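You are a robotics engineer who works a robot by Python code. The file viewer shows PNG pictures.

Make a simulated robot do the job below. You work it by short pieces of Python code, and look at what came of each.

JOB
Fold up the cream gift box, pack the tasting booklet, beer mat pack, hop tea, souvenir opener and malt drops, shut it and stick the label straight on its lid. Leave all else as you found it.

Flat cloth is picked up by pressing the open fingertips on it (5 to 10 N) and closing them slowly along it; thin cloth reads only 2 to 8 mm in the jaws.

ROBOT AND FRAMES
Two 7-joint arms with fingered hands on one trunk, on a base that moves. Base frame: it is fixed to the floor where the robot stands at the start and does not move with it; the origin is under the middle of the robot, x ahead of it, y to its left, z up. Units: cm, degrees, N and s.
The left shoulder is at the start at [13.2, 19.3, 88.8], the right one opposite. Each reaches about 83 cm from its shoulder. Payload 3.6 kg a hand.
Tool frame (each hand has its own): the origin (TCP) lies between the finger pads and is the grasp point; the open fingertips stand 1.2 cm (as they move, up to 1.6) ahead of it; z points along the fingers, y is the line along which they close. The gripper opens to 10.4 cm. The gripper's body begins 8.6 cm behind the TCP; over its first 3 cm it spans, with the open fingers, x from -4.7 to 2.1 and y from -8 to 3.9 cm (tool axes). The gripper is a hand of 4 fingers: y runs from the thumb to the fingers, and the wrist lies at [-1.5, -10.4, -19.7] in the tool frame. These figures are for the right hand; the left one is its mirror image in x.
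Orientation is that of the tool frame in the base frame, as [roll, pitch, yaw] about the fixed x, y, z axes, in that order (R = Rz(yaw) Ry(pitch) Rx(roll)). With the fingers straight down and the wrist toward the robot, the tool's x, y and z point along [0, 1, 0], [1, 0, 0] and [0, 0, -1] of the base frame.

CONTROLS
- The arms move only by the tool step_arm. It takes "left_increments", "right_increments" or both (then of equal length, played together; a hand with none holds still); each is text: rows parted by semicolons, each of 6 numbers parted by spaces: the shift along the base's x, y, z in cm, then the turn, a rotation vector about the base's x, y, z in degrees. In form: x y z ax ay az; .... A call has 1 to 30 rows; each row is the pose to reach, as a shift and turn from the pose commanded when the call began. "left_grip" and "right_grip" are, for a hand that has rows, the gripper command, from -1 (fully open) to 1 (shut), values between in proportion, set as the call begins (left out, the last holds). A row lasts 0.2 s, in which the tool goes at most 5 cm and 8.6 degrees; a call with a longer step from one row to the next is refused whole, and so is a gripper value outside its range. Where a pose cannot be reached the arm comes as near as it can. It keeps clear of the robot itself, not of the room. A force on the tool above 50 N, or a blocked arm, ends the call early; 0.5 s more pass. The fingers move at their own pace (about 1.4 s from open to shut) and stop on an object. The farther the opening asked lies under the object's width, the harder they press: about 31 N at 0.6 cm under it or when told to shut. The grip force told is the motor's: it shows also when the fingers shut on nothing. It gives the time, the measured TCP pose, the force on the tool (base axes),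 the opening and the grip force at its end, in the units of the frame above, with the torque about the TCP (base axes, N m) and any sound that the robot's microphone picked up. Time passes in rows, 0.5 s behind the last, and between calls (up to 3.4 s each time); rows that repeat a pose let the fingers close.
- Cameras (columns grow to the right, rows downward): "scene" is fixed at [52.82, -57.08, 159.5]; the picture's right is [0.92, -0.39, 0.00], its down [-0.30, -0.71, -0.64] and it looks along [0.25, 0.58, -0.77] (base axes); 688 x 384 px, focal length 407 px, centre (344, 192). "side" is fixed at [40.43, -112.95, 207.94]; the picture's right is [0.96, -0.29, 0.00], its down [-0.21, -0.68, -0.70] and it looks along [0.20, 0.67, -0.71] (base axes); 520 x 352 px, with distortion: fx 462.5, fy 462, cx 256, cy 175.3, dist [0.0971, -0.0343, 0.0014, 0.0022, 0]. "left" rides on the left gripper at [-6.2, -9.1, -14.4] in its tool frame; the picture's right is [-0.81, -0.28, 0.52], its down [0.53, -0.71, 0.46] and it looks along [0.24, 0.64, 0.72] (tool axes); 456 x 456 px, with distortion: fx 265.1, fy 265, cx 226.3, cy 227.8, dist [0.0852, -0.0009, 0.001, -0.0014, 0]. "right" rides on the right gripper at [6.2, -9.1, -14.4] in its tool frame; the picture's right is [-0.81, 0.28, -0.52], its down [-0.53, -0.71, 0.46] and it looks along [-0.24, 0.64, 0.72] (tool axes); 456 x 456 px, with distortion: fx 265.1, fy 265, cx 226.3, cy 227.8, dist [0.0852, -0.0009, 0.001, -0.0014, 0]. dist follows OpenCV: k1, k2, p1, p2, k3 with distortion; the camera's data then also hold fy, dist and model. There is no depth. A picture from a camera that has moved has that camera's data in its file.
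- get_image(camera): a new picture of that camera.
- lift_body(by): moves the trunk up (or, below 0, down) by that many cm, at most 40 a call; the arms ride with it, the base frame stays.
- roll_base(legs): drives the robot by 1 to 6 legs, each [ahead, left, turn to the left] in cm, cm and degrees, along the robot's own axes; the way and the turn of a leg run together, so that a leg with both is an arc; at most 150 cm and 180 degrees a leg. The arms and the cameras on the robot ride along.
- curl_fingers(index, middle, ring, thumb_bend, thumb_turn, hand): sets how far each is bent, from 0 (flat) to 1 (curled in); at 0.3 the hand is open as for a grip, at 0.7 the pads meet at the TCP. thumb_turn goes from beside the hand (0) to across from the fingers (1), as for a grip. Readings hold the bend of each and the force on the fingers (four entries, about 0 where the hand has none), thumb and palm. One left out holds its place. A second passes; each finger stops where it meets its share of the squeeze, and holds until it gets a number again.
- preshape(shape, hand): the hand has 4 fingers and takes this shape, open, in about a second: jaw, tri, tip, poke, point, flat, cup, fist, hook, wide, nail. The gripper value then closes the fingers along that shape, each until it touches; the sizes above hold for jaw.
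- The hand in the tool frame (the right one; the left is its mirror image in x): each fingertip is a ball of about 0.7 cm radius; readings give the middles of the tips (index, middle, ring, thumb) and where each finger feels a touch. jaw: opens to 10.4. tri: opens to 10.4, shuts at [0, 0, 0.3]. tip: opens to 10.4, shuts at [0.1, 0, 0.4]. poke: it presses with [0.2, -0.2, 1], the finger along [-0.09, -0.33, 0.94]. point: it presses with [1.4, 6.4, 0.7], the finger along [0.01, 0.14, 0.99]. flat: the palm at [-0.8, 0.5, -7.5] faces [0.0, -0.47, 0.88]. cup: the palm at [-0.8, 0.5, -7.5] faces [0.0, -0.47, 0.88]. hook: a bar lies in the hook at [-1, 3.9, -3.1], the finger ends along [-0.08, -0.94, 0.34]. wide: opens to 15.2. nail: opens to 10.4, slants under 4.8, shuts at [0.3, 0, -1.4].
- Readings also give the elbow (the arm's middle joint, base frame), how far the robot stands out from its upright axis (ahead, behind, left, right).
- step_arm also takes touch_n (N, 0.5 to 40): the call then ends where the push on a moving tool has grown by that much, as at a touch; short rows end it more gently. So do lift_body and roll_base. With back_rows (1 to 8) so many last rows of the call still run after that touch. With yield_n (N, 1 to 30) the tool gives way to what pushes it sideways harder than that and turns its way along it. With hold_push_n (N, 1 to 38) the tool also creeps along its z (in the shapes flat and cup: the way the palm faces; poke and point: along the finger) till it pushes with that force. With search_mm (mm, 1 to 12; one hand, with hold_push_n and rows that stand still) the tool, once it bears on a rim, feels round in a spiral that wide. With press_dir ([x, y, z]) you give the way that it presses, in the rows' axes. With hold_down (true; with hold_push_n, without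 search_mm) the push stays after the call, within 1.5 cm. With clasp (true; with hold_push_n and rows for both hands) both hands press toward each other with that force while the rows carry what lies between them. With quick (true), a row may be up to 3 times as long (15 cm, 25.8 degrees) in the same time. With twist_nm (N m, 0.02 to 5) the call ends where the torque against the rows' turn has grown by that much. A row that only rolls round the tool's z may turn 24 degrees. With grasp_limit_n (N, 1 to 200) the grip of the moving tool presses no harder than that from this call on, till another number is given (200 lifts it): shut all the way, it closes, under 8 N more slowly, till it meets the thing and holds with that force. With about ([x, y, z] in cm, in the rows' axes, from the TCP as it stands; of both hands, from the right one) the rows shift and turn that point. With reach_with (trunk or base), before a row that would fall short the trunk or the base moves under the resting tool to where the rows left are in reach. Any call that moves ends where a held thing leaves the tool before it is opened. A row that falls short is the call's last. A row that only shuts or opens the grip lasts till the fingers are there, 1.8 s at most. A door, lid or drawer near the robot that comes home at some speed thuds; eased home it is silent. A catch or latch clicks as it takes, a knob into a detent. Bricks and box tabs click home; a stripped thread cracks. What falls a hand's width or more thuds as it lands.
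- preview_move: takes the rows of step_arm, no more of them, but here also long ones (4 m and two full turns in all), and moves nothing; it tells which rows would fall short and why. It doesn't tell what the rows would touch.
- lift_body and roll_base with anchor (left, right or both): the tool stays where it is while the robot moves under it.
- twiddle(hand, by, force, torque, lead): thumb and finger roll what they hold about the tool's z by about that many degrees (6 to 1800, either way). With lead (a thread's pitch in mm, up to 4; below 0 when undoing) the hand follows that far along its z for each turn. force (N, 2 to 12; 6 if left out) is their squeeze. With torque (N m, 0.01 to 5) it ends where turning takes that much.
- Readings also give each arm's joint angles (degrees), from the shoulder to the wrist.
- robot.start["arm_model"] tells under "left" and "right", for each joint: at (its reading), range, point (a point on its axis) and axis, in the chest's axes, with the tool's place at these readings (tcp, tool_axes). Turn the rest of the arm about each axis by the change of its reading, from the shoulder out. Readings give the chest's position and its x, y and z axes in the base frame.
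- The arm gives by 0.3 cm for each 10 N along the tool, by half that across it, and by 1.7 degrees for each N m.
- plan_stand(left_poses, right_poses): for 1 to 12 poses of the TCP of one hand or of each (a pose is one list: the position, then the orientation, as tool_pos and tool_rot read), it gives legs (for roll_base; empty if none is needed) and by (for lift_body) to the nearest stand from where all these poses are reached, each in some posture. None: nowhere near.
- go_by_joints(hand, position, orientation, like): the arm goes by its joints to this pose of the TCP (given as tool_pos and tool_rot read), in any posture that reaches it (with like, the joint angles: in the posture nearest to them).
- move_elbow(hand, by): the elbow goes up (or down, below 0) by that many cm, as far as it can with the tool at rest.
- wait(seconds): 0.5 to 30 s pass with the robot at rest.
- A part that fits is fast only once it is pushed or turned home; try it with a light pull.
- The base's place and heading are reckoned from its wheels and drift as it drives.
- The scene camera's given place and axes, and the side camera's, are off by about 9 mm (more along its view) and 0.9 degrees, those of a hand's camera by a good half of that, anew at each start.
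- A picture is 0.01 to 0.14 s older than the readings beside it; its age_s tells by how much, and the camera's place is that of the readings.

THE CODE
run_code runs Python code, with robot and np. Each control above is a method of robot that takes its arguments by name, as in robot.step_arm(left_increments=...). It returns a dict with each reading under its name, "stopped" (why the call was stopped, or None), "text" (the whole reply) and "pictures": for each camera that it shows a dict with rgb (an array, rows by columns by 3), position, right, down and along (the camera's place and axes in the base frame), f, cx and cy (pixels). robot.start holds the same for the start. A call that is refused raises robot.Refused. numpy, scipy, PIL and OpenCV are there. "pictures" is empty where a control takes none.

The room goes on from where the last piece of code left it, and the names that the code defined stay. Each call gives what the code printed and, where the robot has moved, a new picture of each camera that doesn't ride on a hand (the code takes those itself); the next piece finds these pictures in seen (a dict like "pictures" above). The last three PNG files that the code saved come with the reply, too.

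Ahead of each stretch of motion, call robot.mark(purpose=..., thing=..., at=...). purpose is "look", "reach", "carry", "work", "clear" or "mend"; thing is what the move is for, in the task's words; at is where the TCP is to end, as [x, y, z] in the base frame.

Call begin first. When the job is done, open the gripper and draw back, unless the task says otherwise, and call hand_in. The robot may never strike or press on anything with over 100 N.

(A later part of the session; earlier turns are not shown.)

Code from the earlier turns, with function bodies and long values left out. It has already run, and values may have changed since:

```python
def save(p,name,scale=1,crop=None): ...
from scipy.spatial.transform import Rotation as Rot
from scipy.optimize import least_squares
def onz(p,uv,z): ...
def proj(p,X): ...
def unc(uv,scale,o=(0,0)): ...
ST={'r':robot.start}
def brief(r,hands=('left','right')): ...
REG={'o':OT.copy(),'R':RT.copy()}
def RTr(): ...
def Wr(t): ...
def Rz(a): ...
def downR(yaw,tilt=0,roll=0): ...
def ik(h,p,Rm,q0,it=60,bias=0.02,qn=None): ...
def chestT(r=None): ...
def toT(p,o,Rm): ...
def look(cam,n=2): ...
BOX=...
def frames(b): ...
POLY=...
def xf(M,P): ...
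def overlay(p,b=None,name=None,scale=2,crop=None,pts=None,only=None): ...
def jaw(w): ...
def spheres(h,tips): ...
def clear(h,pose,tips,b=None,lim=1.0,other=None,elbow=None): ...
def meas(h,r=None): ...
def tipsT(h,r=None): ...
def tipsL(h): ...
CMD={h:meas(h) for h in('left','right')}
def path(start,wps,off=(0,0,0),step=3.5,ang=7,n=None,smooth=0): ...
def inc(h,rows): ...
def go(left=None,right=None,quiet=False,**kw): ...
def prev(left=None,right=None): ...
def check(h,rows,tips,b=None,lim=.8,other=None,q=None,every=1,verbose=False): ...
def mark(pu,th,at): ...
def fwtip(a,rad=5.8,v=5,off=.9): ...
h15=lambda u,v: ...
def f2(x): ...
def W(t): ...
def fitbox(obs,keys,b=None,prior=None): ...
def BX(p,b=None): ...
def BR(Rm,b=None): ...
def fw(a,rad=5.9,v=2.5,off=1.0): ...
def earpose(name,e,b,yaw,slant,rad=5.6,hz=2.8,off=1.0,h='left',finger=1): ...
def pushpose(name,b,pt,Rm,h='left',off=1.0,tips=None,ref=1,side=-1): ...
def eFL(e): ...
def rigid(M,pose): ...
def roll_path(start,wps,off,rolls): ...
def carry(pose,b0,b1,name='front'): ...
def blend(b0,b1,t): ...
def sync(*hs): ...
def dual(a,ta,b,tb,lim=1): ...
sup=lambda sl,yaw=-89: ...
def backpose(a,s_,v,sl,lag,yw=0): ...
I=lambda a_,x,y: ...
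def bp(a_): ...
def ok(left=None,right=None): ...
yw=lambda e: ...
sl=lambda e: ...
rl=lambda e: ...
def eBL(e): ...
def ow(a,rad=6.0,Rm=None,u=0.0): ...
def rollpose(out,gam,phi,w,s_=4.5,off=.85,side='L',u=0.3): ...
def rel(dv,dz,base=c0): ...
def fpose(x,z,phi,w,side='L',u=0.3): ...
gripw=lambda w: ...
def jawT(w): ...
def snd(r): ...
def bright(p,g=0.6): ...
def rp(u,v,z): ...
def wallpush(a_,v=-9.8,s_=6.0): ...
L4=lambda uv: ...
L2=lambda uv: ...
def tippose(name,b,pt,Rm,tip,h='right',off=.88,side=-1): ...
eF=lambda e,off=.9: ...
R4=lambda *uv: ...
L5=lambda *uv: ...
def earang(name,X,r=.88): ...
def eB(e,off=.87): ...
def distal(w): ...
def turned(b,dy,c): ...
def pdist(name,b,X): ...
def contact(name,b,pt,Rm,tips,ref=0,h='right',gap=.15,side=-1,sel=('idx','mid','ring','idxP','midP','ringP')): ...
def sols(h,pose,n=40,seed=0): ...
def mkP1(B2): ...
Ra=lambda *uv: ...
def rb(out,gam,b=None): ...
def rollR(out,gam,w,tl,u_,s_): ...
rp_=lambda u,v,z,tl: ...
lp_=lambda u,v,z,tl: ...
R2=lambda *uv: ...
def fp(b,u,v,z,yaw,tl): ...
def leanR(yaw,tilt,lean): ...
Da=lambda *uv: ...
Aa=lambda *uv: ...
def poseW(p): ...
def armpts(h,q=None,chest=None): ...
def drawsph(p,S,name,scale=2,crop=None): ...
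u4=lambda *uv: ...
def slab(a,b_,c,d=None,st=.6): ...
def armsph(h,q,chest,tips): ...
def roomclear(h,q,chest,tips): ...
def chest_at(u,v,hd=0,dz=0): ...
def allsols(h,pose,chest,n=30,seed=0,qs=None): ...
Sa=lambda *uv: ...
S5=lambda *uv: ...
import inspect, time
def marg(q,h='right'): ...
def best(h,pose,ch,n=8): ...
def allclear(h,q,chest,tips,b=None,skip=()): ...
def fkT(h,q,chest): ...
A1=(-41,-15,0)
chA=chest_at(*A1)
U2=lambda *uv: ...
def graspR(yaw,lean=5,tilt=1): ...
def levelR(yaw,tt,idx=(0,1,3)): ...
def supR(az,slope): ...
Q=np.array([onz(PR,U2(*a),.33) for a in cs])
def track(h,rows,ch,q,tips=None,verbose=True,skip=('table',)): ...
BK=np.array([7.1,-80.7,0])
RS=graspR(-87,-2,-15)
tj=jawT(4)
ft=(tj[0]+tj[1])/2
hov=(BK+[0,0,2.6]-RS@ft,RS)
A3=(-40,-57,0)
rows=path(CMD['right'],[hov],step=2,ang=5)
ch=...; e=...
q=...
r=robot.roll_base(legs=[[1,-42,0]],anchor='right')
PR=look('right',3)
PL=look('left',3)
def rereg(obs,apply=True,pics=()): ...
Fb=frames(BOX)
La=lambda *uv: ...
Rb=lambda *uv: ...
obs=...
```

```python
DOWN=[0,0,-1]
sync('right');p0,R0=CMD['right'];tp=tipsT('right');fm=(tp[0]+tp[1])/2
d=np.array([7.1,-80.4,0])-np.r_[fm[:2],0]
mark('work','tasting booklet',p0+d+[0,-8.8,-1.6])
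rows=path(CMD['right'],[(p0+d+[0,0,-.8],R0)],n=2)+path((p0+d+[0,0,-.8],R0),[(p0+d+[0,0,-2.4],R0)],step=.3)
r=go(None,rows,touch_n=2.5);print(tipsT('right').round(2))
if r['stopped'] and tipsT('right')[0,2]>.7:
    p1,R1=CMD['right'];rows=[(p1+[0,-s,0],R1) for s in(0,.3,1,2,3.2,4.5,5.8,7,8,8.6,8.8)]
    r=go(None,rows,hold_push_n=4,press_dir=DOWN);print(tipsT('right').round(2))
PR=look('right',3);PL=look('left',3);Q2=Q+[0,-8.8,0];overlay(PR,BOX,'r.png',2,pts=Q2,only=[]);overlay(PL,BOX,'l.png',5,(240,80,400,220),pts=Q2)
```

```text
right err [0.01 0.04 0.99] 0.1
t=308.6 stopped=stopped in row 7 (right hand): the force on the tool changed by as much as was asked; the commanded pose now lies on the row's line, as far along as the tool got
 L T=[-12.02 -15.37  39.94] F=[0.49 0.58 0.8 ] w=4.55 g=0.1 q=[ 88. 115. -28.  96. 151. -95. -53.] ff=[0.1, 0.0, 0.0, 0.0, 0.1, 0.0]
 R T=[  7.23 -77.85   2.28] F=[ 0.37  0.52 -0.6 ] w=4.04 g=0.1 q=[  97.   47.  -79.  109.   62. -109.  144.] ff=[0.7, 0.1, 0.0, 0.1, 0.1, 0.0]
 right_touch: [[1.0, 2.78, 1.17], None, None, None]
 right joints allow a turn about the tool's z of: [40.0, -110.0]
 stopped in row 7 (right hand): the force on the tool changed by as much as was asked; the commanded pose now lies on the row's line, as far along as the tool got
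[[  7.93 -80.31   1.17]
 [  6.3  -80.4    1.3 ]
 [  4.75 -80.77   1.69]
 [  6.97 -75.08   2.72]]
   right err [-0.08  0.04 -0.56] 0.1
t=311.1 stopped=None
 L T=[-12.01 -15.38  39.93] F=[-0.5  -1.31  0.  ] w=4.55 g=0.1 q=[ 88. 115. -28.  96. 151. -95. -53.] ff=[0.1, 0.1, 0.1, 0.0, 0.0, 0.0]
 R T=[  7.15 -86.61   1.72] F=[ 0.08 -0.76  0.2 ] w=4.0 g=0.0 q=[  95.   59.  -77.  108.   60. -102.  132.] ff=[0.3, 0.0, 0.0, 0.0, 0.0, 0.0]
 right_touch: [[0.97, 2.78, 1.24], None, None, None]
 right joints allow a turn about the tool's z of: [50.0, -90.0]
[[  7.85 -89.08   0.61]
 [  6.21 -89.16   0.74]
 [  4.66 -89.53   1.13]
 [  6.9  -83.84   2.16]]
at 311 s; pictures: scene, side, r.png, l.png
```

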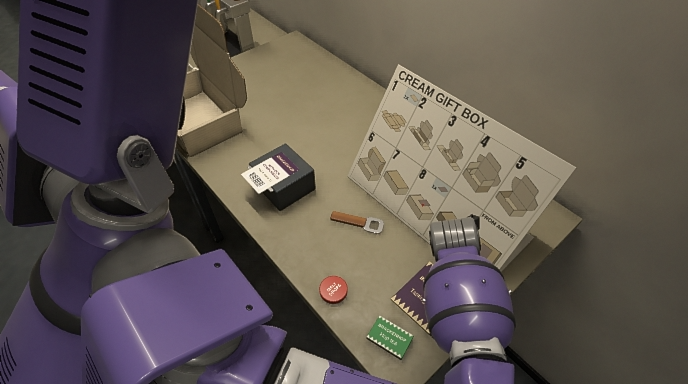

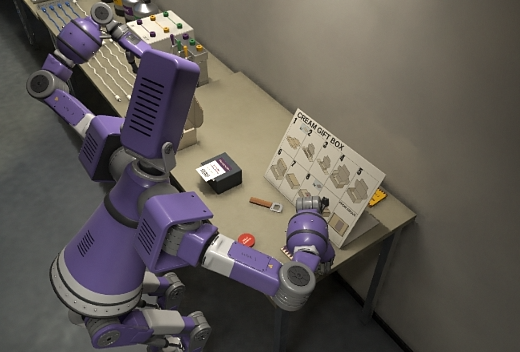

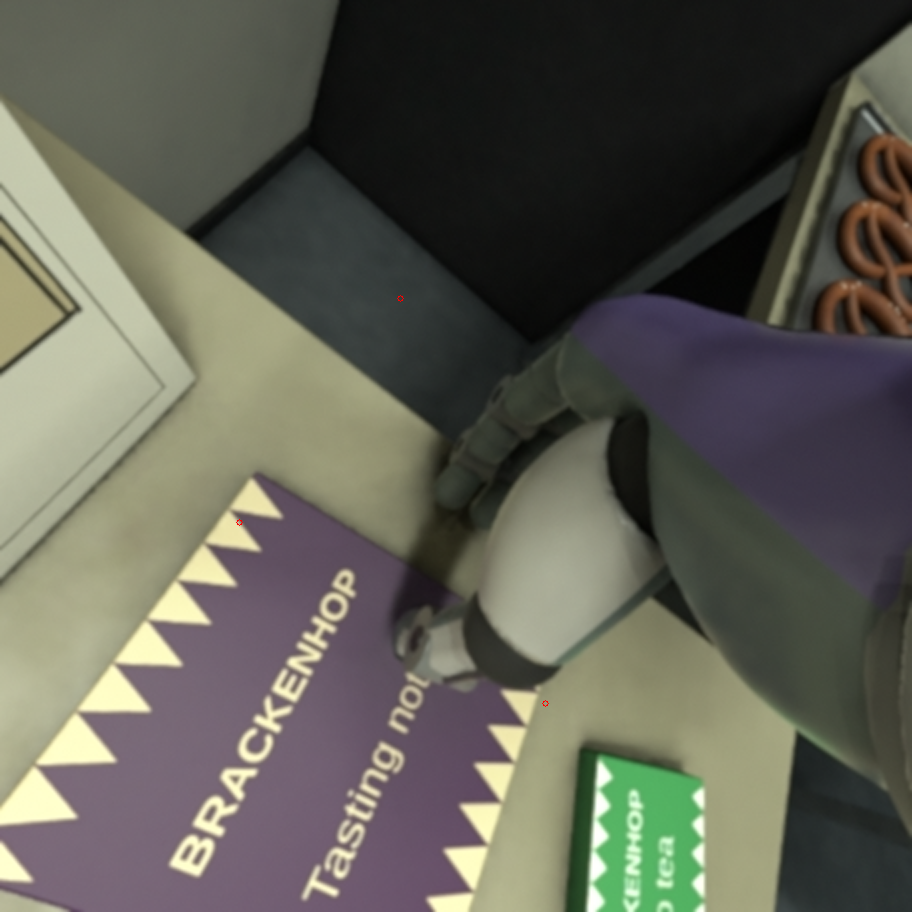

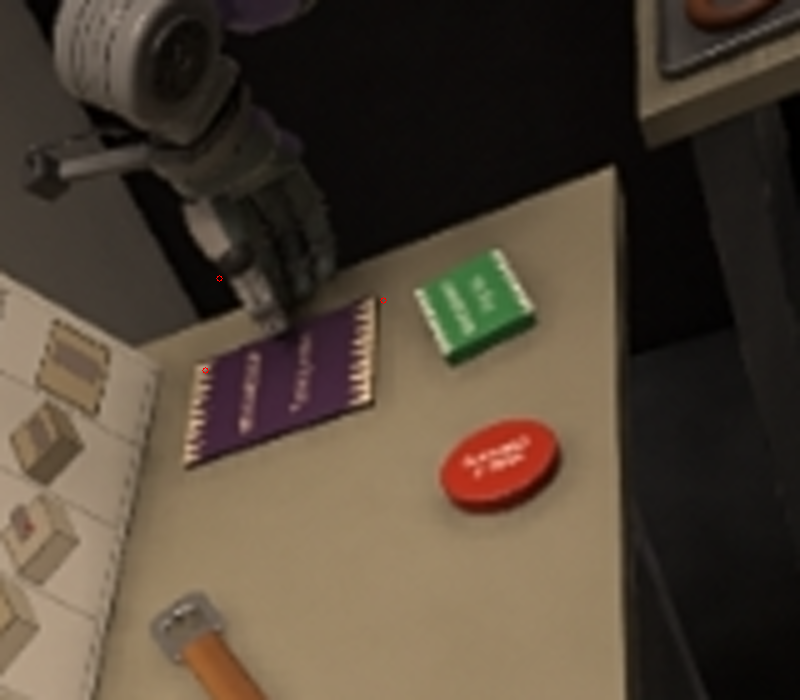

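```python
for a in((257,472),(538,690),(0,884)):print(onz(PR,U2(*a),.33))
tw=np.array([[0.6,6.4,0.06],[-1.1,6.5,0.1],[-2.74,6.5,-0.3],[0.05,-6.55,-0.15]])
RS=graspR(-88,0,-22);th=np.array([7.1,-81.2,0])
at=lambda z:(th+[0,0,z]-RS@tw[3],RS)
print(at(1.1)[0],at(1.1)[0]+tw@RS.T)
sync('right');p0,R0=CMD['right']
rows=path(CMD['right'],[(p0+[0,-.4,1.6],R0)],n=2)+path((p0+[0,-.4,1.6],R0),[at(5.4)],n=3)+path(at(5.4),[at(2.0)],n=3)
for p,Rm in rows:print((p+tw@Rm.T)[[1,3]].round(1).tolist())
mark('mend','tasting booklet',at(1.1)[0])
r=go(None,rows,right_grip=-.53);print(tipsT('right').round(2))
r=go(None,path(CMD['right'],[at(.4)],step=.3),touch_n=3);print(tipsT('right').round(2),r['right_fingertips'])
```

```text
[ 13.55 -85.54   0.33]
[  1.21 -84.92   0.33]
[ 12.04 -75.29   0.33]
[  7.26 -87.21  -1.49] [[  8.07 -93.1   -3.95]
 [  6.37 -93.24  -4.02]
 [  4.74 -93.45  -3.65]
 [  7.1  -81.2    1.1 ]]
[[6.5, -93.1, 0.8], [6.8, -80.5, 4.4]]
[[6.5, -93.3, 1.6], [6.8, -80.7, 5.2]]
[[6.4, -93.3, 1.1], [6.9, -80.9, 5.2]]
[[6.4, -93.3, 0.7], [7.0, -81.0, 5.3]]
[[6.4, -93.2, 0.3], [7.1, -81.2, 5.4]]
[[6.4, -93.2, -0.9], [7.1, -81.2, 4.3]]
[[6.4, -93.2, -2.0], [7.1, -81.2, 3.1]]
[[6.4, -93.2, -3.1], [7.1, -81.2, 2.0]]
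   right err [ 0.11 -0.04  0.02] 0.4
t=313.1 stopped=None
 L T=[-12.   -15.38  39.93] F=[-0.53 -0.36  0.6 ] w=4.55 g=0.0 q=[ 88. 115. -28.  96. 151. -95. -53.] ff=[0.0, 0.0, 0.0, 0.0, 0.0, 0.1]
 R T=[  7.37 -87.26  -0.57] F=[-0.22 -0.04 -0.1 ] w=11.64 g=0.0 q=[ 90.  62. -74. 105.  63. -93. 130.] ff=[0.0, 0.0, 0.1, 0.0, 0.0, 0.1]
 right joints allow a turn about the tool's z of: [60.0, -80.0]
[[  8.28 -93.19  -2.87]
 [  6.56 -93.38  -3.03]
 [  4.88 -93.6   -2.79]
 [  7.05 -81.32   2.02]]
   right err [0.14 0.06 0.6 ] 0.4
t=314.8 stopped=stopped in row 6 (right hand): the force on the tool changed by as much as was asked; the commanded pose now lies on the row's line, as far along as the tool got
 L T=[-12.02 -15.38  39.93] F=[0.24 0.45 0.8 ] w=4.55 g=0.0 q=[ 88. 115. -28.  96. 151. -95. -53.] ff=[0.0, 0.0, 0.0, 0.1, 0.1, 0.1]
 R T=[  7.4  -87.15  -1.59] F=[-0.28 -0.23  1.9 ] w=11.73 g=0.1 q=[ 89.  62. -74. 104.  62. -91. 130.] ff=[0.0, 0.0, 0.0, 0.0, 1.6, 0.1]
 right_touch: [None, None, None, [-0.04, -6.31, 0.36]]
 right joints allow a turn about the tool's z of: [70.0, -80.0]
 stopped in row 6 (right hand): the force on the tool changed by as much as was asked; the commanded pose now lies on the row's line, as far along as the tool got
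[[  8.3  -93.07  -3.91]
 [  6.59 -93.26  -4.07]
 [  4.9  -93.48  -3.84]
 [  7.25 -81.15   1.04]] [[0.66, 6.39, -0.1], [-1.06, 6.56, 0.0], [-2.75, 6.61, -0.27], [0.09, -6.55, -0.17]]
at 315 s; pictures: scene, side
```

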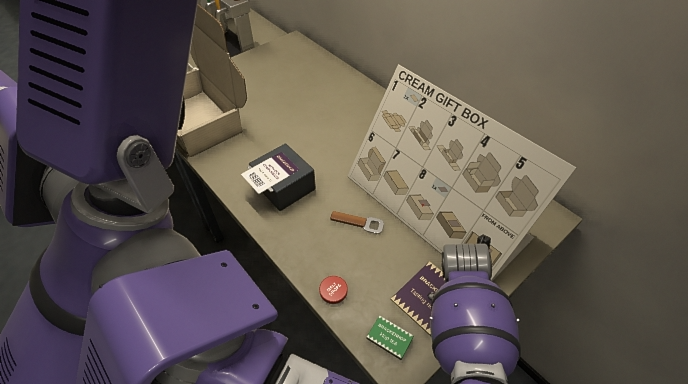

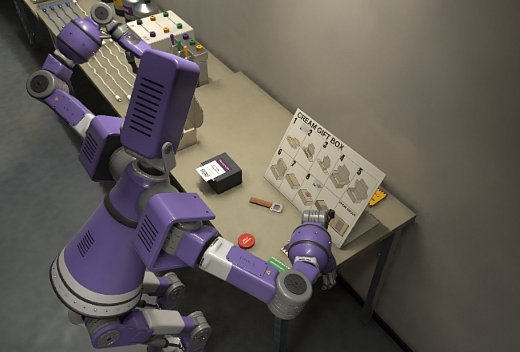

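```python
p1,R1=CMD['right'];tth=np.array(ST['r']['right_fingertips'])[3];t0_=p1+R1@tth
mark('work','tasting booklet',p1+[0,-8.7,0])
ss=(0,0,.3,1,2,3.2,4.5,5.8,7,7.9,8.4,8.6)
rows=[]
for s in ss:
    Rm=graspR(-88,0,-22-10*s/8.6);rows.append((t0_+[0,-s,0]-Rm@tth,Rm))
r=go(None,rows,hold_push_n=4,press_dir=DOWN);print(tipsT('right').round(2))
PR=look('right',3);PL=look('left',3);Q2=Q+[0,-8.7,0];overlay(PR,BOX,'r.png',2,pts=Q2,only=[]);overlay(PL,BOX,'l.png',5,(240,80,400,220),pts=Q2)
```

```text
right err [ 0.03  0.06 -0.07] 0.1
t=317.5 stopped=None
 L T=[-12.02 -15.37  39.93] F=[-0.15 -0.16 -0.4 ] w=4.55 g=0.0 q=[ 88. 115. -28.  96. 151. -95. -53.] ff=[0.0, 0.0, 0.0, 0.0, 0.1, 0.0]
 R T=[  7.39 -95.15  -2.64] F=[-0.45  0.24  1.2 ] w=11.58 g=0.1 q=[ 85.  71. -70.  92.  73. -78. 110.] ff=[0.1, 0.0, 0.1, 0.1, 1.3, 0.0]
 right_touch: [None, None, None, [0.05, -6.22, 0.41]]
 right joints allow a turn about the tool's z of: [80.0, -60.0]
[[   8.23 -100.6    -5.93]
 [   6.51 -100.75   -6.11]
 [   4.83 -101.     -5.9 ]
 [   7.24  -89.65    0.89]]
at 318 s; pictures: scene, side, r.png, l.png
```

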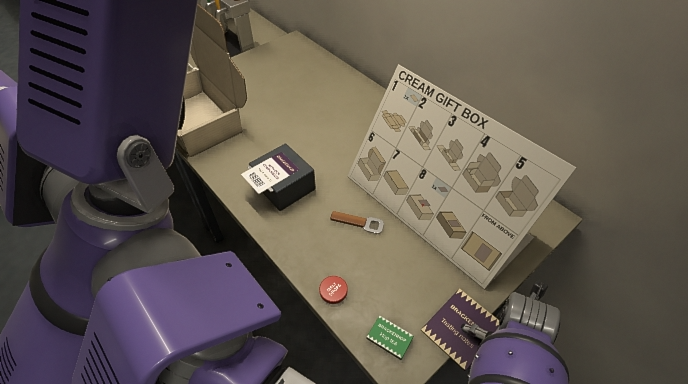

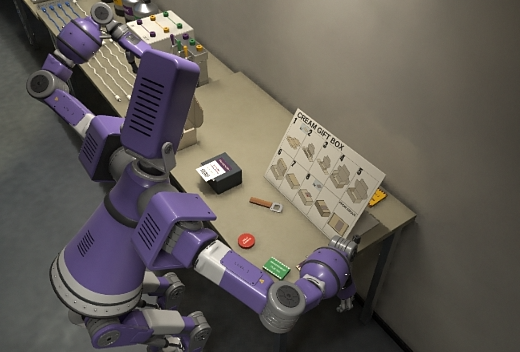

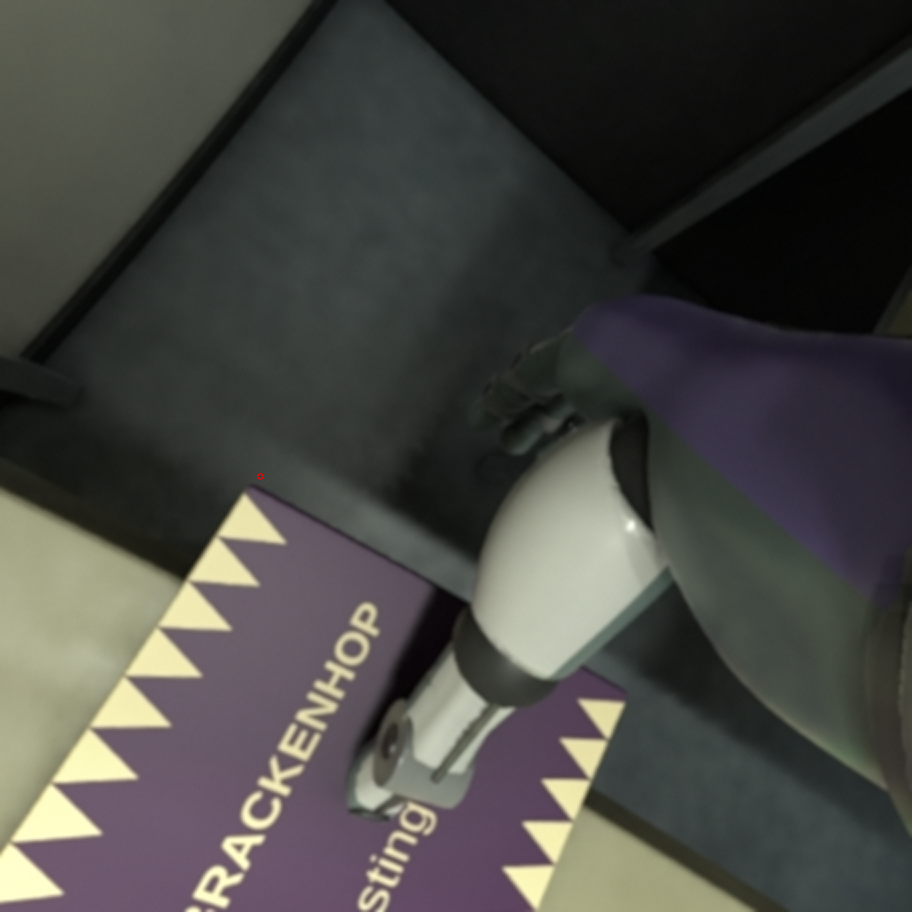

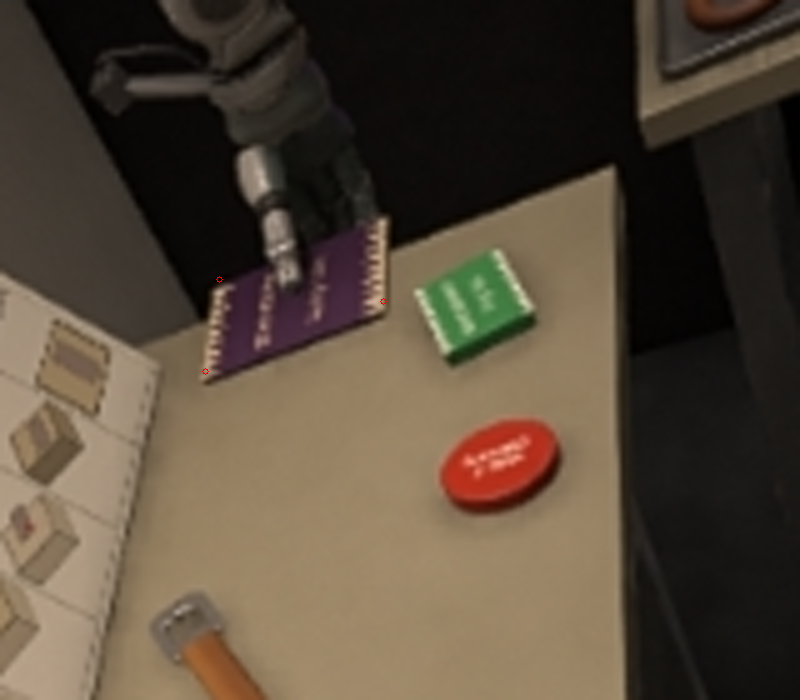

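```python
E=np.array([onz(PR,U2(*a),.33) for a in((250,484),(627,692))]);print(E,E.mean(0))
for a in((0,487),(180,579),(585,806),(752,908)):print('edge',onz(PR,U2(*a),-.25))
for a in((390,5),(620,228)):print('blackwall foot',onz(PR,U2(*a),-80.27))
for a in((325,5),(35,355)):print('wall foot',onz(PR,U2(*a),-80.27))
print('post',onz(PR,U2(635,250),-80.27))
ye=np.degrees(np.arctan2(*(E[0]-E[1])[1::-1]));print(ye)
RP=supR(90+ye,8);PIN=np.array([E.mean(0)[0]+.3,-92.55,0.05])
sync('right');p0,R0=CMD['right']
mid=(np.array([7.3,-95.6,-1.2]),supR(92,35))
rows=path(CMD['right'],[(p0+[0,-.2,.7],R0),mid,(PIN+[0,-1.2,0],supR(90+ye,12)),(PIN,RP)],step=2,ang=7,smooth=1)
ws=np.clip(11.6-7.4*(np.arange(len(rows))+1)*.2,4.5,20)
for (p,Rm),w in zip(rows,ws):print(round(w,1),(p+jawT(min(w,10.4))@Rm.T)[[1,3]].round(1).tolist())
check('right',rows,jawT(4.5),BOX,1.0);print(ok(None,rows))
```

```text
[[ 13.59 -93.94   0.33]
 [  1.3  -94.68   0.33]] [  7.45 -94.31   0.33]
edge [ 17.78 -91.12  -0.25]
edge [ 13.6  -91.15  -0.25]
edge [  0.39 -91.28  -0.25]
edge [ -6.4  -91.35  -0.25]
blackwall foot [  44.28 -170.93  -80.27]
blackwall foot [ -12.27 -170.37  -80.27]
wall foot [  51.79 -162.46  -80.27]
wall foot [ 51.71 -88.7  -80.27]
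post [ -17.45 -168.99  -80.27]
3.4307663153201116
10.1 [[6.4, -99.8, -5.7], [7.2, -90.6, 1.2]]
8.6 [[6.4, -98.9, -5.3], [7.2, -91.6, 1.6]]
7.2 [[6.3, -98.0, -4.9], [7.2, -92.5, 1.7]]
5.7 [[6.3, -97.1, -4.3], [7.3, -93.2, 1.7]]
4.5 [[6.4, -96.0, -3.6], [7.4, -93.4, 1.7]]
4.5 [[6.5, -95.2, -3.3], [7.5, -93.1, 2.3]]
4.5 [[6.6, -94.1, -3.1], [7.6, -92.7, 2.7]]
4.5 [[6.6, -92.6, -2.9], [7.7, -91.9, 3.0]]
    7 [  7.7 -92.6   0. ] {'table': ('mid', 1.0)}  [ 78.  61. -60.  51. 123. -88.  65.]
True
at 318 s; pictures: scene, side
```

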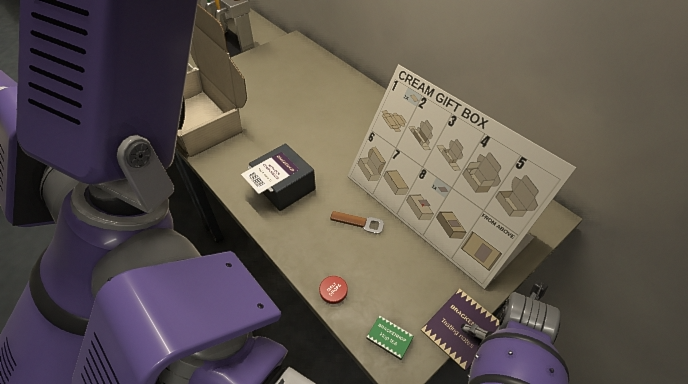

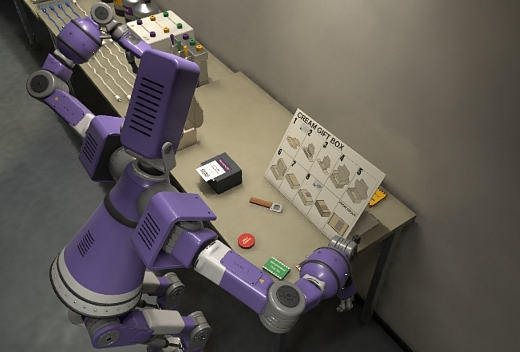

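```python
PIN=np.array([E.mean(0)[0]+.2,-92.75,0.05])
rows=path(CMD['right'],[(p0+[0,-.1,1.0],R0),(np.array([7.3,-95.2,-.8]),supR(92,35)),(PIN+[0,-1.0,0],supR(90+ye,12)),(PIN,RP)],step=1.5,ang=7,smooth=1)
mark('reach','tasting booklet',PIN)
r=go(None,rows,right_grip=.25);print(tipsT('right').round(2))
PR=look('right',3);overlay(PR,BOX,'r.png',2,pts=E,only=[]);PS=look('scene',3);save(PS,'s.png',5,(400,250,600,384))
```

```text
right err [-0.11 -0.09  0.07] 0.3
t=319.6 stopped=None
 L T=[-12.01 -15.39  39.93] F=[0.34 0.42 0.4 ] w=4.55 g=0.0 q=[ 88. 115. -28.  96. 151. -95. -53.] ff=[0.0, 0.1, 0.1, 0.1, 0.0, 0.0]
 R T=[  7.53 -92.84   0.12] F=[-0.28 -0.23  0.8 ] w=6.02 g=0.0 q=[ 76.  61. -58.  51. 122. -89.  65.] ff=[0.0, 0.1, 0.1, 0.0, 0.0, 0.0]
 right joints allow a turn about the tool's z of: [20.0, -100.0]
[[  8.12 -92.87  -3.17]
 [  6.4  -93.04  -3.4 ]
 [  4.85 -93.54  -3.49]
 [  7.49 -91.9    3.89]]
at 320 s; pictures: scene, side, r.png, s.png
```

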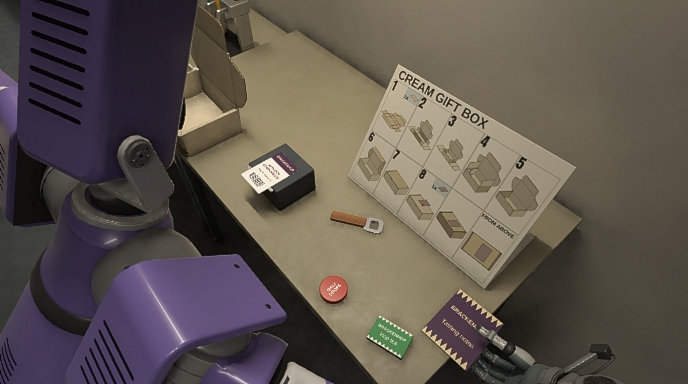

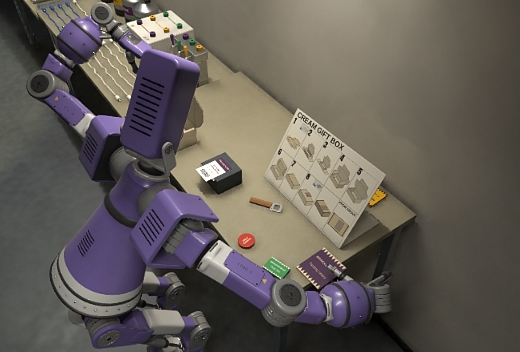

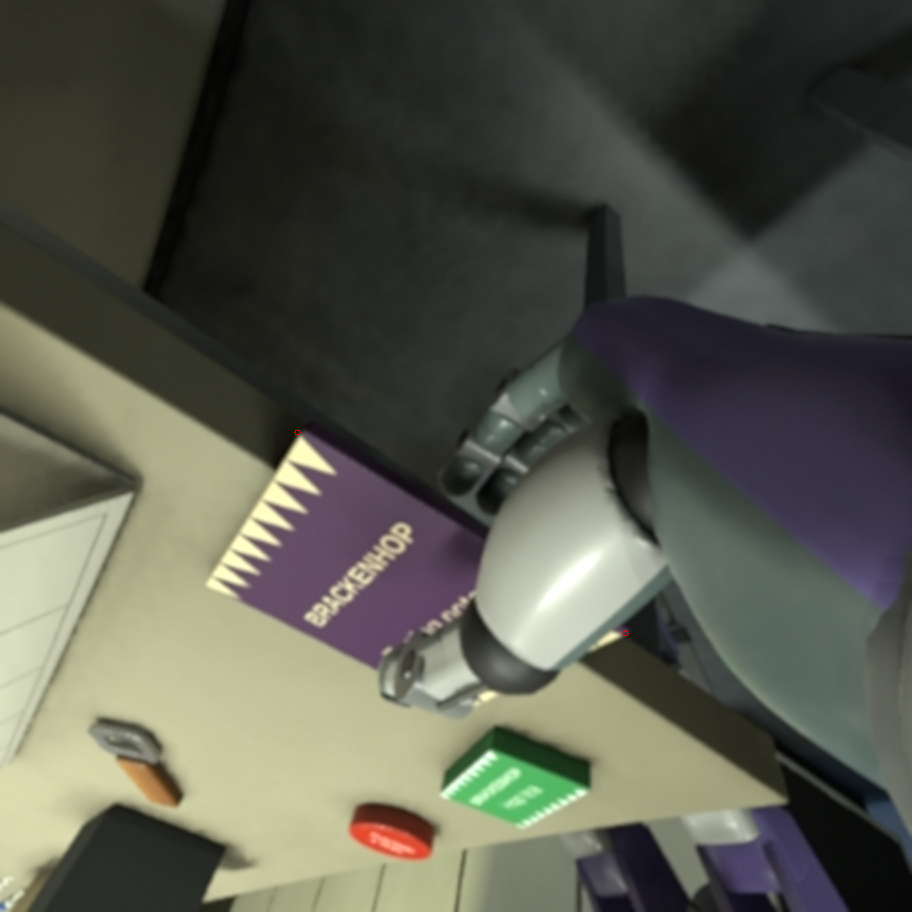

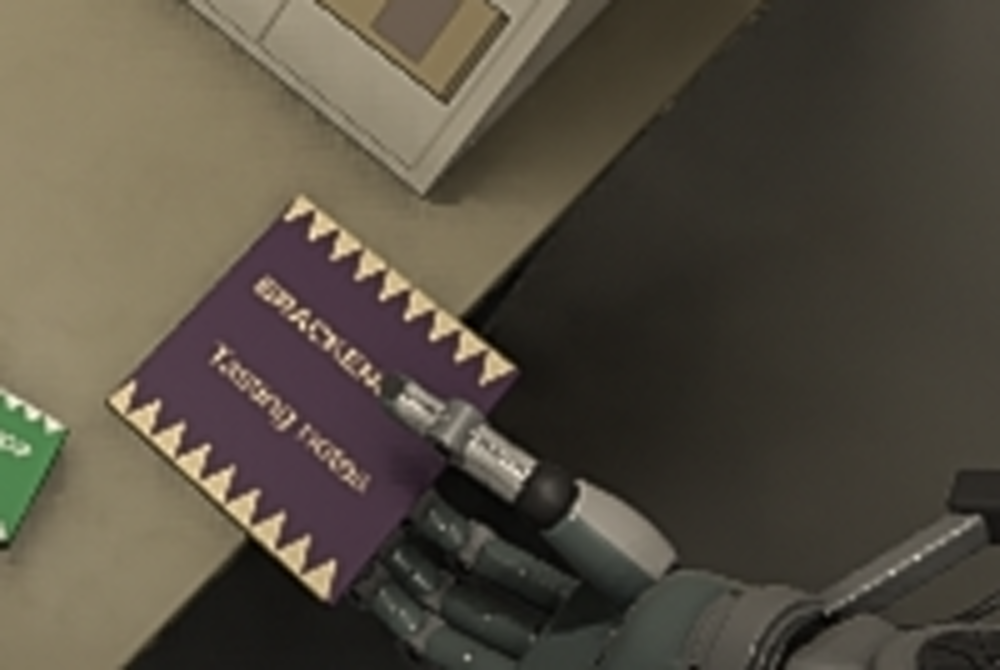

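```python
r=go(None,[CMD['right']]*2,right_grip=1,grasp_limit_n=20);print(tipsT('right').round(2),r['right_fingertips'])
PR=look('right',3);overlay(PR,BOX,'r.png',2,pts=E,only=[])
```

```text
right err [-0.11 -0.09  0.08] 0.2
t=322.3 stopped=None
 L T=[-12.01 -15.38  39.93] F=[ 0.45 -0.24  0.1 ] w=4.55 g=0.1 q=[ 88. 115. -28.  96. 151. -95. -53.] ff=[0.0, 0.0, 0.1, 0.1, 0.1, 0.0]
 R T=[  7.54 -92.84   0.13] F=[-0.15 -0.48  0.7 ] w=0.01 g=20.4 q=[ 76.  61. -58.  51. 122. -88.  66.] ff=[12.9, 4.5, 3.9, 0.0, 21.5, 0.1]
 left_mean force: [0.03, 0.07, 0.0]
 right_mean force: [-0.14, 0.13, 0.07]
 right_touch: [[0.91, 0.14, 0.36], [-1.08, 0.02, 0.32], [-2.72, -0.15, 0.0], [0.15, -0.54, 0.36]]
 right joints allow a turn about the tool's z of: [20.0, -100.0]
[[  8.43 -92.5   -0.36]
 [  6.27 -92.55  -0.38]
 [  4.71 -92.98  -0.33]
 [  7.57 -92.44   1.03]] [[0.91, 0.45, 0.35], [-1.25, 0.46, 0.42], [-2.83, 0.45, 0.08], [0.06, -0.95, 0.26]]
at 322 s; pictures: scene, side, r.png
```

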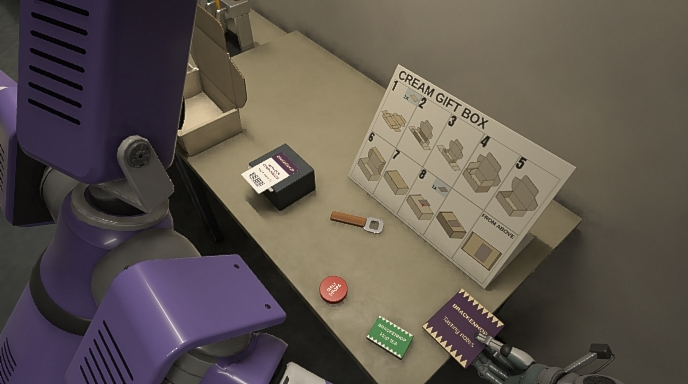

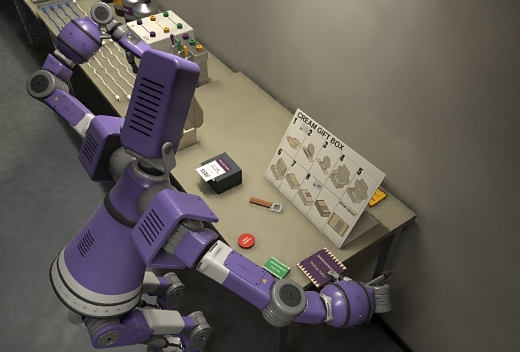

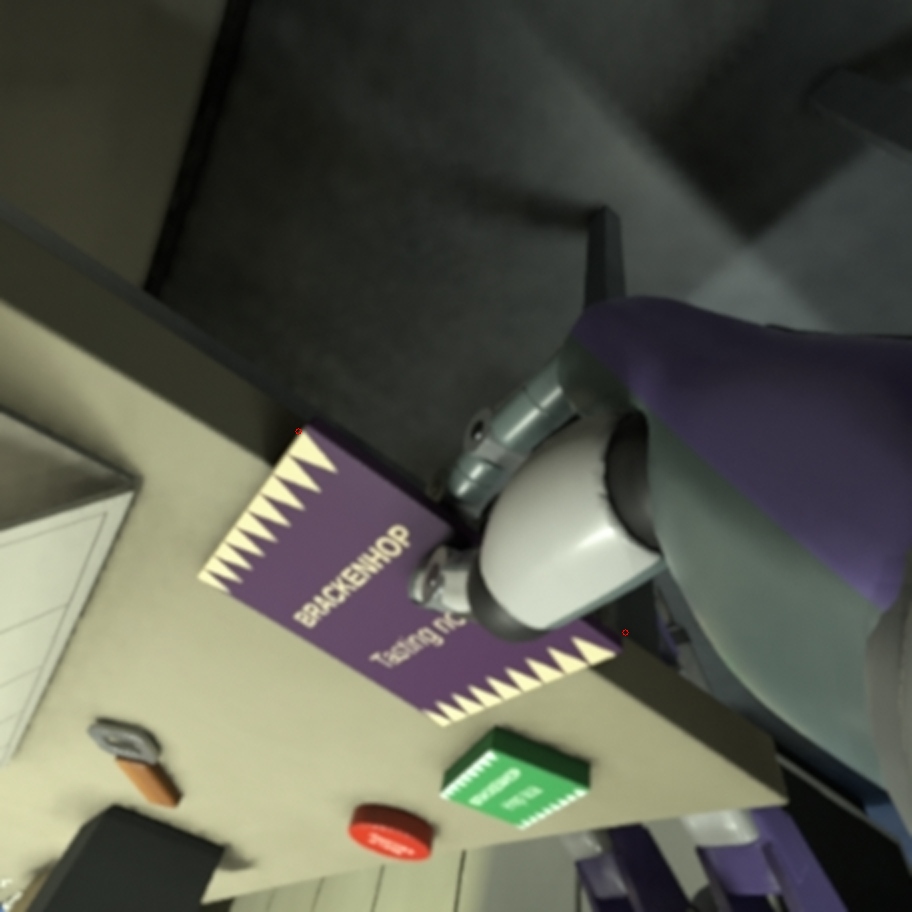

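```python
m=meas('right')
cs=[(305,427),(199,577),(444,726),(621,651)]
def fitrect(p,cs,L,Wd,x0,R0):
    P4=np.array([[L/2,-Wd/2,0],[L/2,Wd/2,0],[-L/2,Wd/2,0],[-L/2,-Wd/2,0]])
    f=lambda x:(proj(p,x[:3]+P4@(Rot.from_rotvec(x[3:]).as_matrix()@R0).T)-cs).ravel()
    s=least_squares(f,np.r_[x0,0,0,0]);Rm=Rot.from_rotvec(s.x[3:]).as_matrix()@R0;print('res',s.fun.round(1));return s.x[:3],Rm,s.x[:3]+P4@Rm.T
c_,Rb_,C4=fitrect(PR,np.array([U2(*a) for a in cs]),12.3,10.35,[7.2,-89,.4],Rz(3));print(C4.round(2));print(((C4-m[0])@m[1]).round(2))
BKtool=(C4-m[0])@m[1]
chN=chestT();print(chN[0])
HC=np.array([1,-69,15.])
pR=(HC+[0,-3.5,0],supR(90,5));pL=(HC+[0,3.5,0],supR(-90,0))
sync('left')
rowsR=path(CMD['right'],[(CMD['right'][0]+[0,-.3,3],None),(np.array([4,-84,12]),supR(91,5)),pR],step=3,smooth=1)
track('right',rowsR,chN,np.array(ST['r']['right_joint angles']),jawT(.4),False)
rowsL=path(CMD['left'],[(np.array([-6,-35,32]),downR(15,-10)),(pL[0]+[0,9,2],supR(-90,8))],step=4.5,ang=8.4)
qq=track('left',rowsL,chN,np.array(ST['r']['left_joint angles']),jawT(5),True)
sols('left',pL)
```

```text
res [ 0.  -0.1 -0.   0.1  0.  -0.  -0.   0.1]
[[ 13.53 -94.11   0.2 ]
 [ 13.28 -83.77   0.21]
 [  1.   -84.06   0.88]
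 [  1.25 -94.41   0.87]]
[[ 5.91  0.15 -1.61]
 [ 6.24 -1.3   8.64]
 [-6.04 -2.01  8.93]
 [-6.37 -0.56 -1.31]]
[-34.26 -56.52  34.58]
   9 [  1.  -72.5  15. ] [ 76.  80. -54. 118. 123. -61. 114.]  [(18.2, 'board', 'palm'), (29.4, 'disp', 'mid')]
   0 [-11.4 -17.4  39.1] [ 88. 119. -28. 103. 150. -87. -46.]  [(18.3, 'tuck', 'ring'), (21.9, 'lid', 'ring')]
   1 [-10.8 -19.5  38.3] [ 87. 123. -28. 110. 148. -79. -37.]  [(17.9, 'tuck', 'ring'), (21.2, 'lid', 'ring')]
   2 [-10.1 -21.5  37.4] [ 84. 127. -26. 117. 147. -72. -28.]  [(17.8, 'tuck', 'ring'), (20.7, 'flapR', 'ring')]
   3 [ -9.5 -23.6  36.6] [ 79. 131. -23. 122. 145. -65. -19.]  [(17.9, 'tuck', 'ring'), (20.0, 'flapR', 'ring')]
   4 [ -8.9 -25.6  35.8] [ 74. 136. -19. 127. 144. -58.  -8.]  [(18.3, 'tuck', 'ring'), (19.4, 'flapR', 'ring')]
   5 [ -8.2 -27.7  35. ] [ 68. 142. -15. 131. 143. -52.   2.]  [(18.8, 'tuck', 'ring'), (18.9, 'flapR', 'ring')]
   6 [ -7.6 -29.7  34.1] [ 63. 147.  -9. 134. 142. -48.  15.]  [(18.7, 'flapR', 'ring'), (19.3, 'tuck', 'ring')]
   7 [ -7.  -31.8  33.3] [ 57. 147.  -1. 136. 135. -50.  33.]  [(18.8, 'flapR', 'ring'), (19.9, 'tuck', 'ringP')]
   8 [ -6.4 -33.8  32.5] [ 50. 147.   8. 137. 130. -53.  51.]  [(19.0, 'flapR', 'ring'), (20.7, 'tuck', 'ringP')]
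   9 [ -5.8 -35.7  31.5] [ 44. 147.  15. 135. 129. -56.  62.]  [(19.3, 'flapR', 'ring'), (21.3, 'tuck', 'ringP')]
   10 [ -5.2 -37.5  30.3] [ 38. 147.  16. 134. 132. -55.  68.]  [(19.0, 'flapR', 'ringP'), (20.7, 'label', 'mid')]
   11 [ -4.6 -39.2  29.1] [ 33. 147.  18. 132. 134. -54.  73.]  [(18.7, 'flapR', 'ringP'), (19.2, 'label', 'mid')]
   12 [ -4.1 -40.9  27.9] [ 28. 147.  19. 131. 138. -52.  77.]  [(17.7, 'label', 'mid'), (17.9, 'disp', 'mid')]
   13 [ -3.5 -42.7  26.7] [ 23. 147.  20. 130. 141. -50.  81.]  [(16.2, 'label', 'ring'), (16.4, 'disp', 'ring')]
   14 [ -2.9 -44.4  25.4] [ 19. 147.  20. 129. 144. -47.  84.]  [(14.7, 'label', 'ring'), (14.8, 'disp', 'ring')]
   15 [ -2.4 -46.1  24.2] [ 14. 147.  21. 128. 148. -44.  87.]  [(13.4, 'disp', 'ring'), (13.4, 'label', 'ring')]
   16 [ -1.8 -47.9  23. ] [ 10. 146.  22. 127. 151. -40.  90.]  [(12.2, 'disp', 'ring'), (12.3, 'label', 'ring')]
   17 [ -1.3 -49.6  21.8] [  5. 145.  23. 127. 155. -36.  93.]  [(10.8, 'disp', 'midP'), (10.9, 'label', 'ringP')]
   18 [ -0.7 -51.3  20.6] [ -0. 145.  24. 127. 158. -32.  95.]  [(9.4, 'disp', 'ringP'), (9.9, 'label', 'ringP')]
   19 [ -0.1 -53.   19.4] [ -6. 144.  26. 127. 161. -28.  96.]  [(8.6, 'disp', 'ringP'), (9.6, 'label', 'ringP')]
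   20 [  0.4 -54.8  18.2] [-12. 142.  29. 127. 164. -23.  98.]  [(8.6, 'disp', 'midP'), (9.8, 'label', 'palm')]
   21 [  1.  -56.5  17. ] [-20. 140.  33. 126. 164. -18. 102.]  [(8.3, 'disp', 'palm'), (9.4, 'label', 'palm')]
    [-66. 138.  81. 122.  94. -29. 161.] elbow [ -8. -18.  30.] margin 0
    [-40. 147.  51. 122. -41.   7. -54.] elbow [ -6. -22.  41.] margin 0
    [-40. 147.  51. 122. 139.  -7. 126.] elbow [ -6. -22.  41.] margin 0
    [  47.  -10.  -11.  122. -129.  115.  -44.] elbow [-21. -43.   5.] margin 0
    [  48.   -8.  -12.  122.   52. -113.  137.] elbow [-21. -42.   5.] margin 2
    [  57.   16.  -30.  122. -111.   88.  -29.] elbow [-17. -30.   8.] margin 22
    [ 66.  28. -43. 122.  75. -73. 156.] elbow [-14. -24.  12.] margin 16
    [ 83.  39. -63. 122. -97.  55. -20.] elbow [-11. -20.  19.] margin 22
    [ 120.   41. -106.  122.  -82.   24.  -20.] elbow [ -7. -19.  33.] margin 22
    [ 143.   30. -134.  122.    1.    5.  -93.] elbow [ -6. -23.  43.] margin 13
    [ 145.   28. -137.  122. -154.   -6.   63.] elbow [ -6. -24.  44.] margin 10
    [ 146.   28. -137.  122.   32.    6. -123.] elbow [ -6. -24.  44.] margin 10
    [ 153.   20. -147.  122.   73.   16. -159.] elbow [ -6. -28.  48.] margin 0
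at 322 s; pictures: none, as the robot has not moved
```

```python
HC=np.array([1,-68,19.])
# orientation that holds the booklet level
Rbt=m[1].T@Rb_   # booklet axes in the tool
pR=(HC+[0,-3.5,0],Rz(0)@Rbt.T)
print((pR[0]+BKtool@pR[1].T).round(2))
rowsR=path(CMD['right'],[(CMD['right'][0]+[0,-.3,3],None),(np.array([4.5,-85,14]),pR[1]),pR],step=3,smooth=1)
qR=track('right',rowsR,chN,np.array(ST['r']['right_joint angles']),jawT(.4),False);print(ok(None,rowsR))
mark('carry','tasting booklet',pR[0])
r=go(None,rowsR)
PR=look('right',3);m=meas('right');overlay(PR,BOX,'r.png',2,pts=m[0]+BKtool@m[1].T,only=[])
PL=look('left',3);overlay(PL,BOX,'l.png',2,pts=m[0]+BKtool@m[1].T,only=[])
```

```text
[[  6.94 -72.92  19.4 ]
 [  6.94 -62.57  19.4 ]
 [ -5.36 -62.57  19.4 ]
 [ -5.36 -72.92  19.4 ]]
   10 [  1.  -71.5  19. ] [ 83.  79. -51. 121. 120. -66. 121.]  [(20.2, 'board', 'palm'), (29.6, 'disp', 'idx')]
True
   right err [-0.06  0.   -0.12] 0.4
t=325.0 stopped=None
 L T=[-12.01 -15.38  39.92] F=[ 0.55 -0.27  0.5 ] w=4.55 g=0.0 q=[ 88. 115. -27.  96. 151. -95. -53.]
 R T=[  0.94 -71.5   18.88] F=[-0.41  1.06 -0.9 ] w=0.05 g=20.1 q=[ 82.  79. -51. 122. 120. -66. 121.] ff=[13.3, 4.0, 2.6, 0.0, 19.4, 0.0]
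 right_touch: [[0.6, 0.18, 0.43], [-0.9, -0.07, 0.35], [-2.57, -0.36, -0.07], [0.03, -0.54, 0.28]]
 right joints allow a turn about the tool's z of: [90.0, -50.0]
at 325 s; pictures: scene, side, r.png, l.png
```

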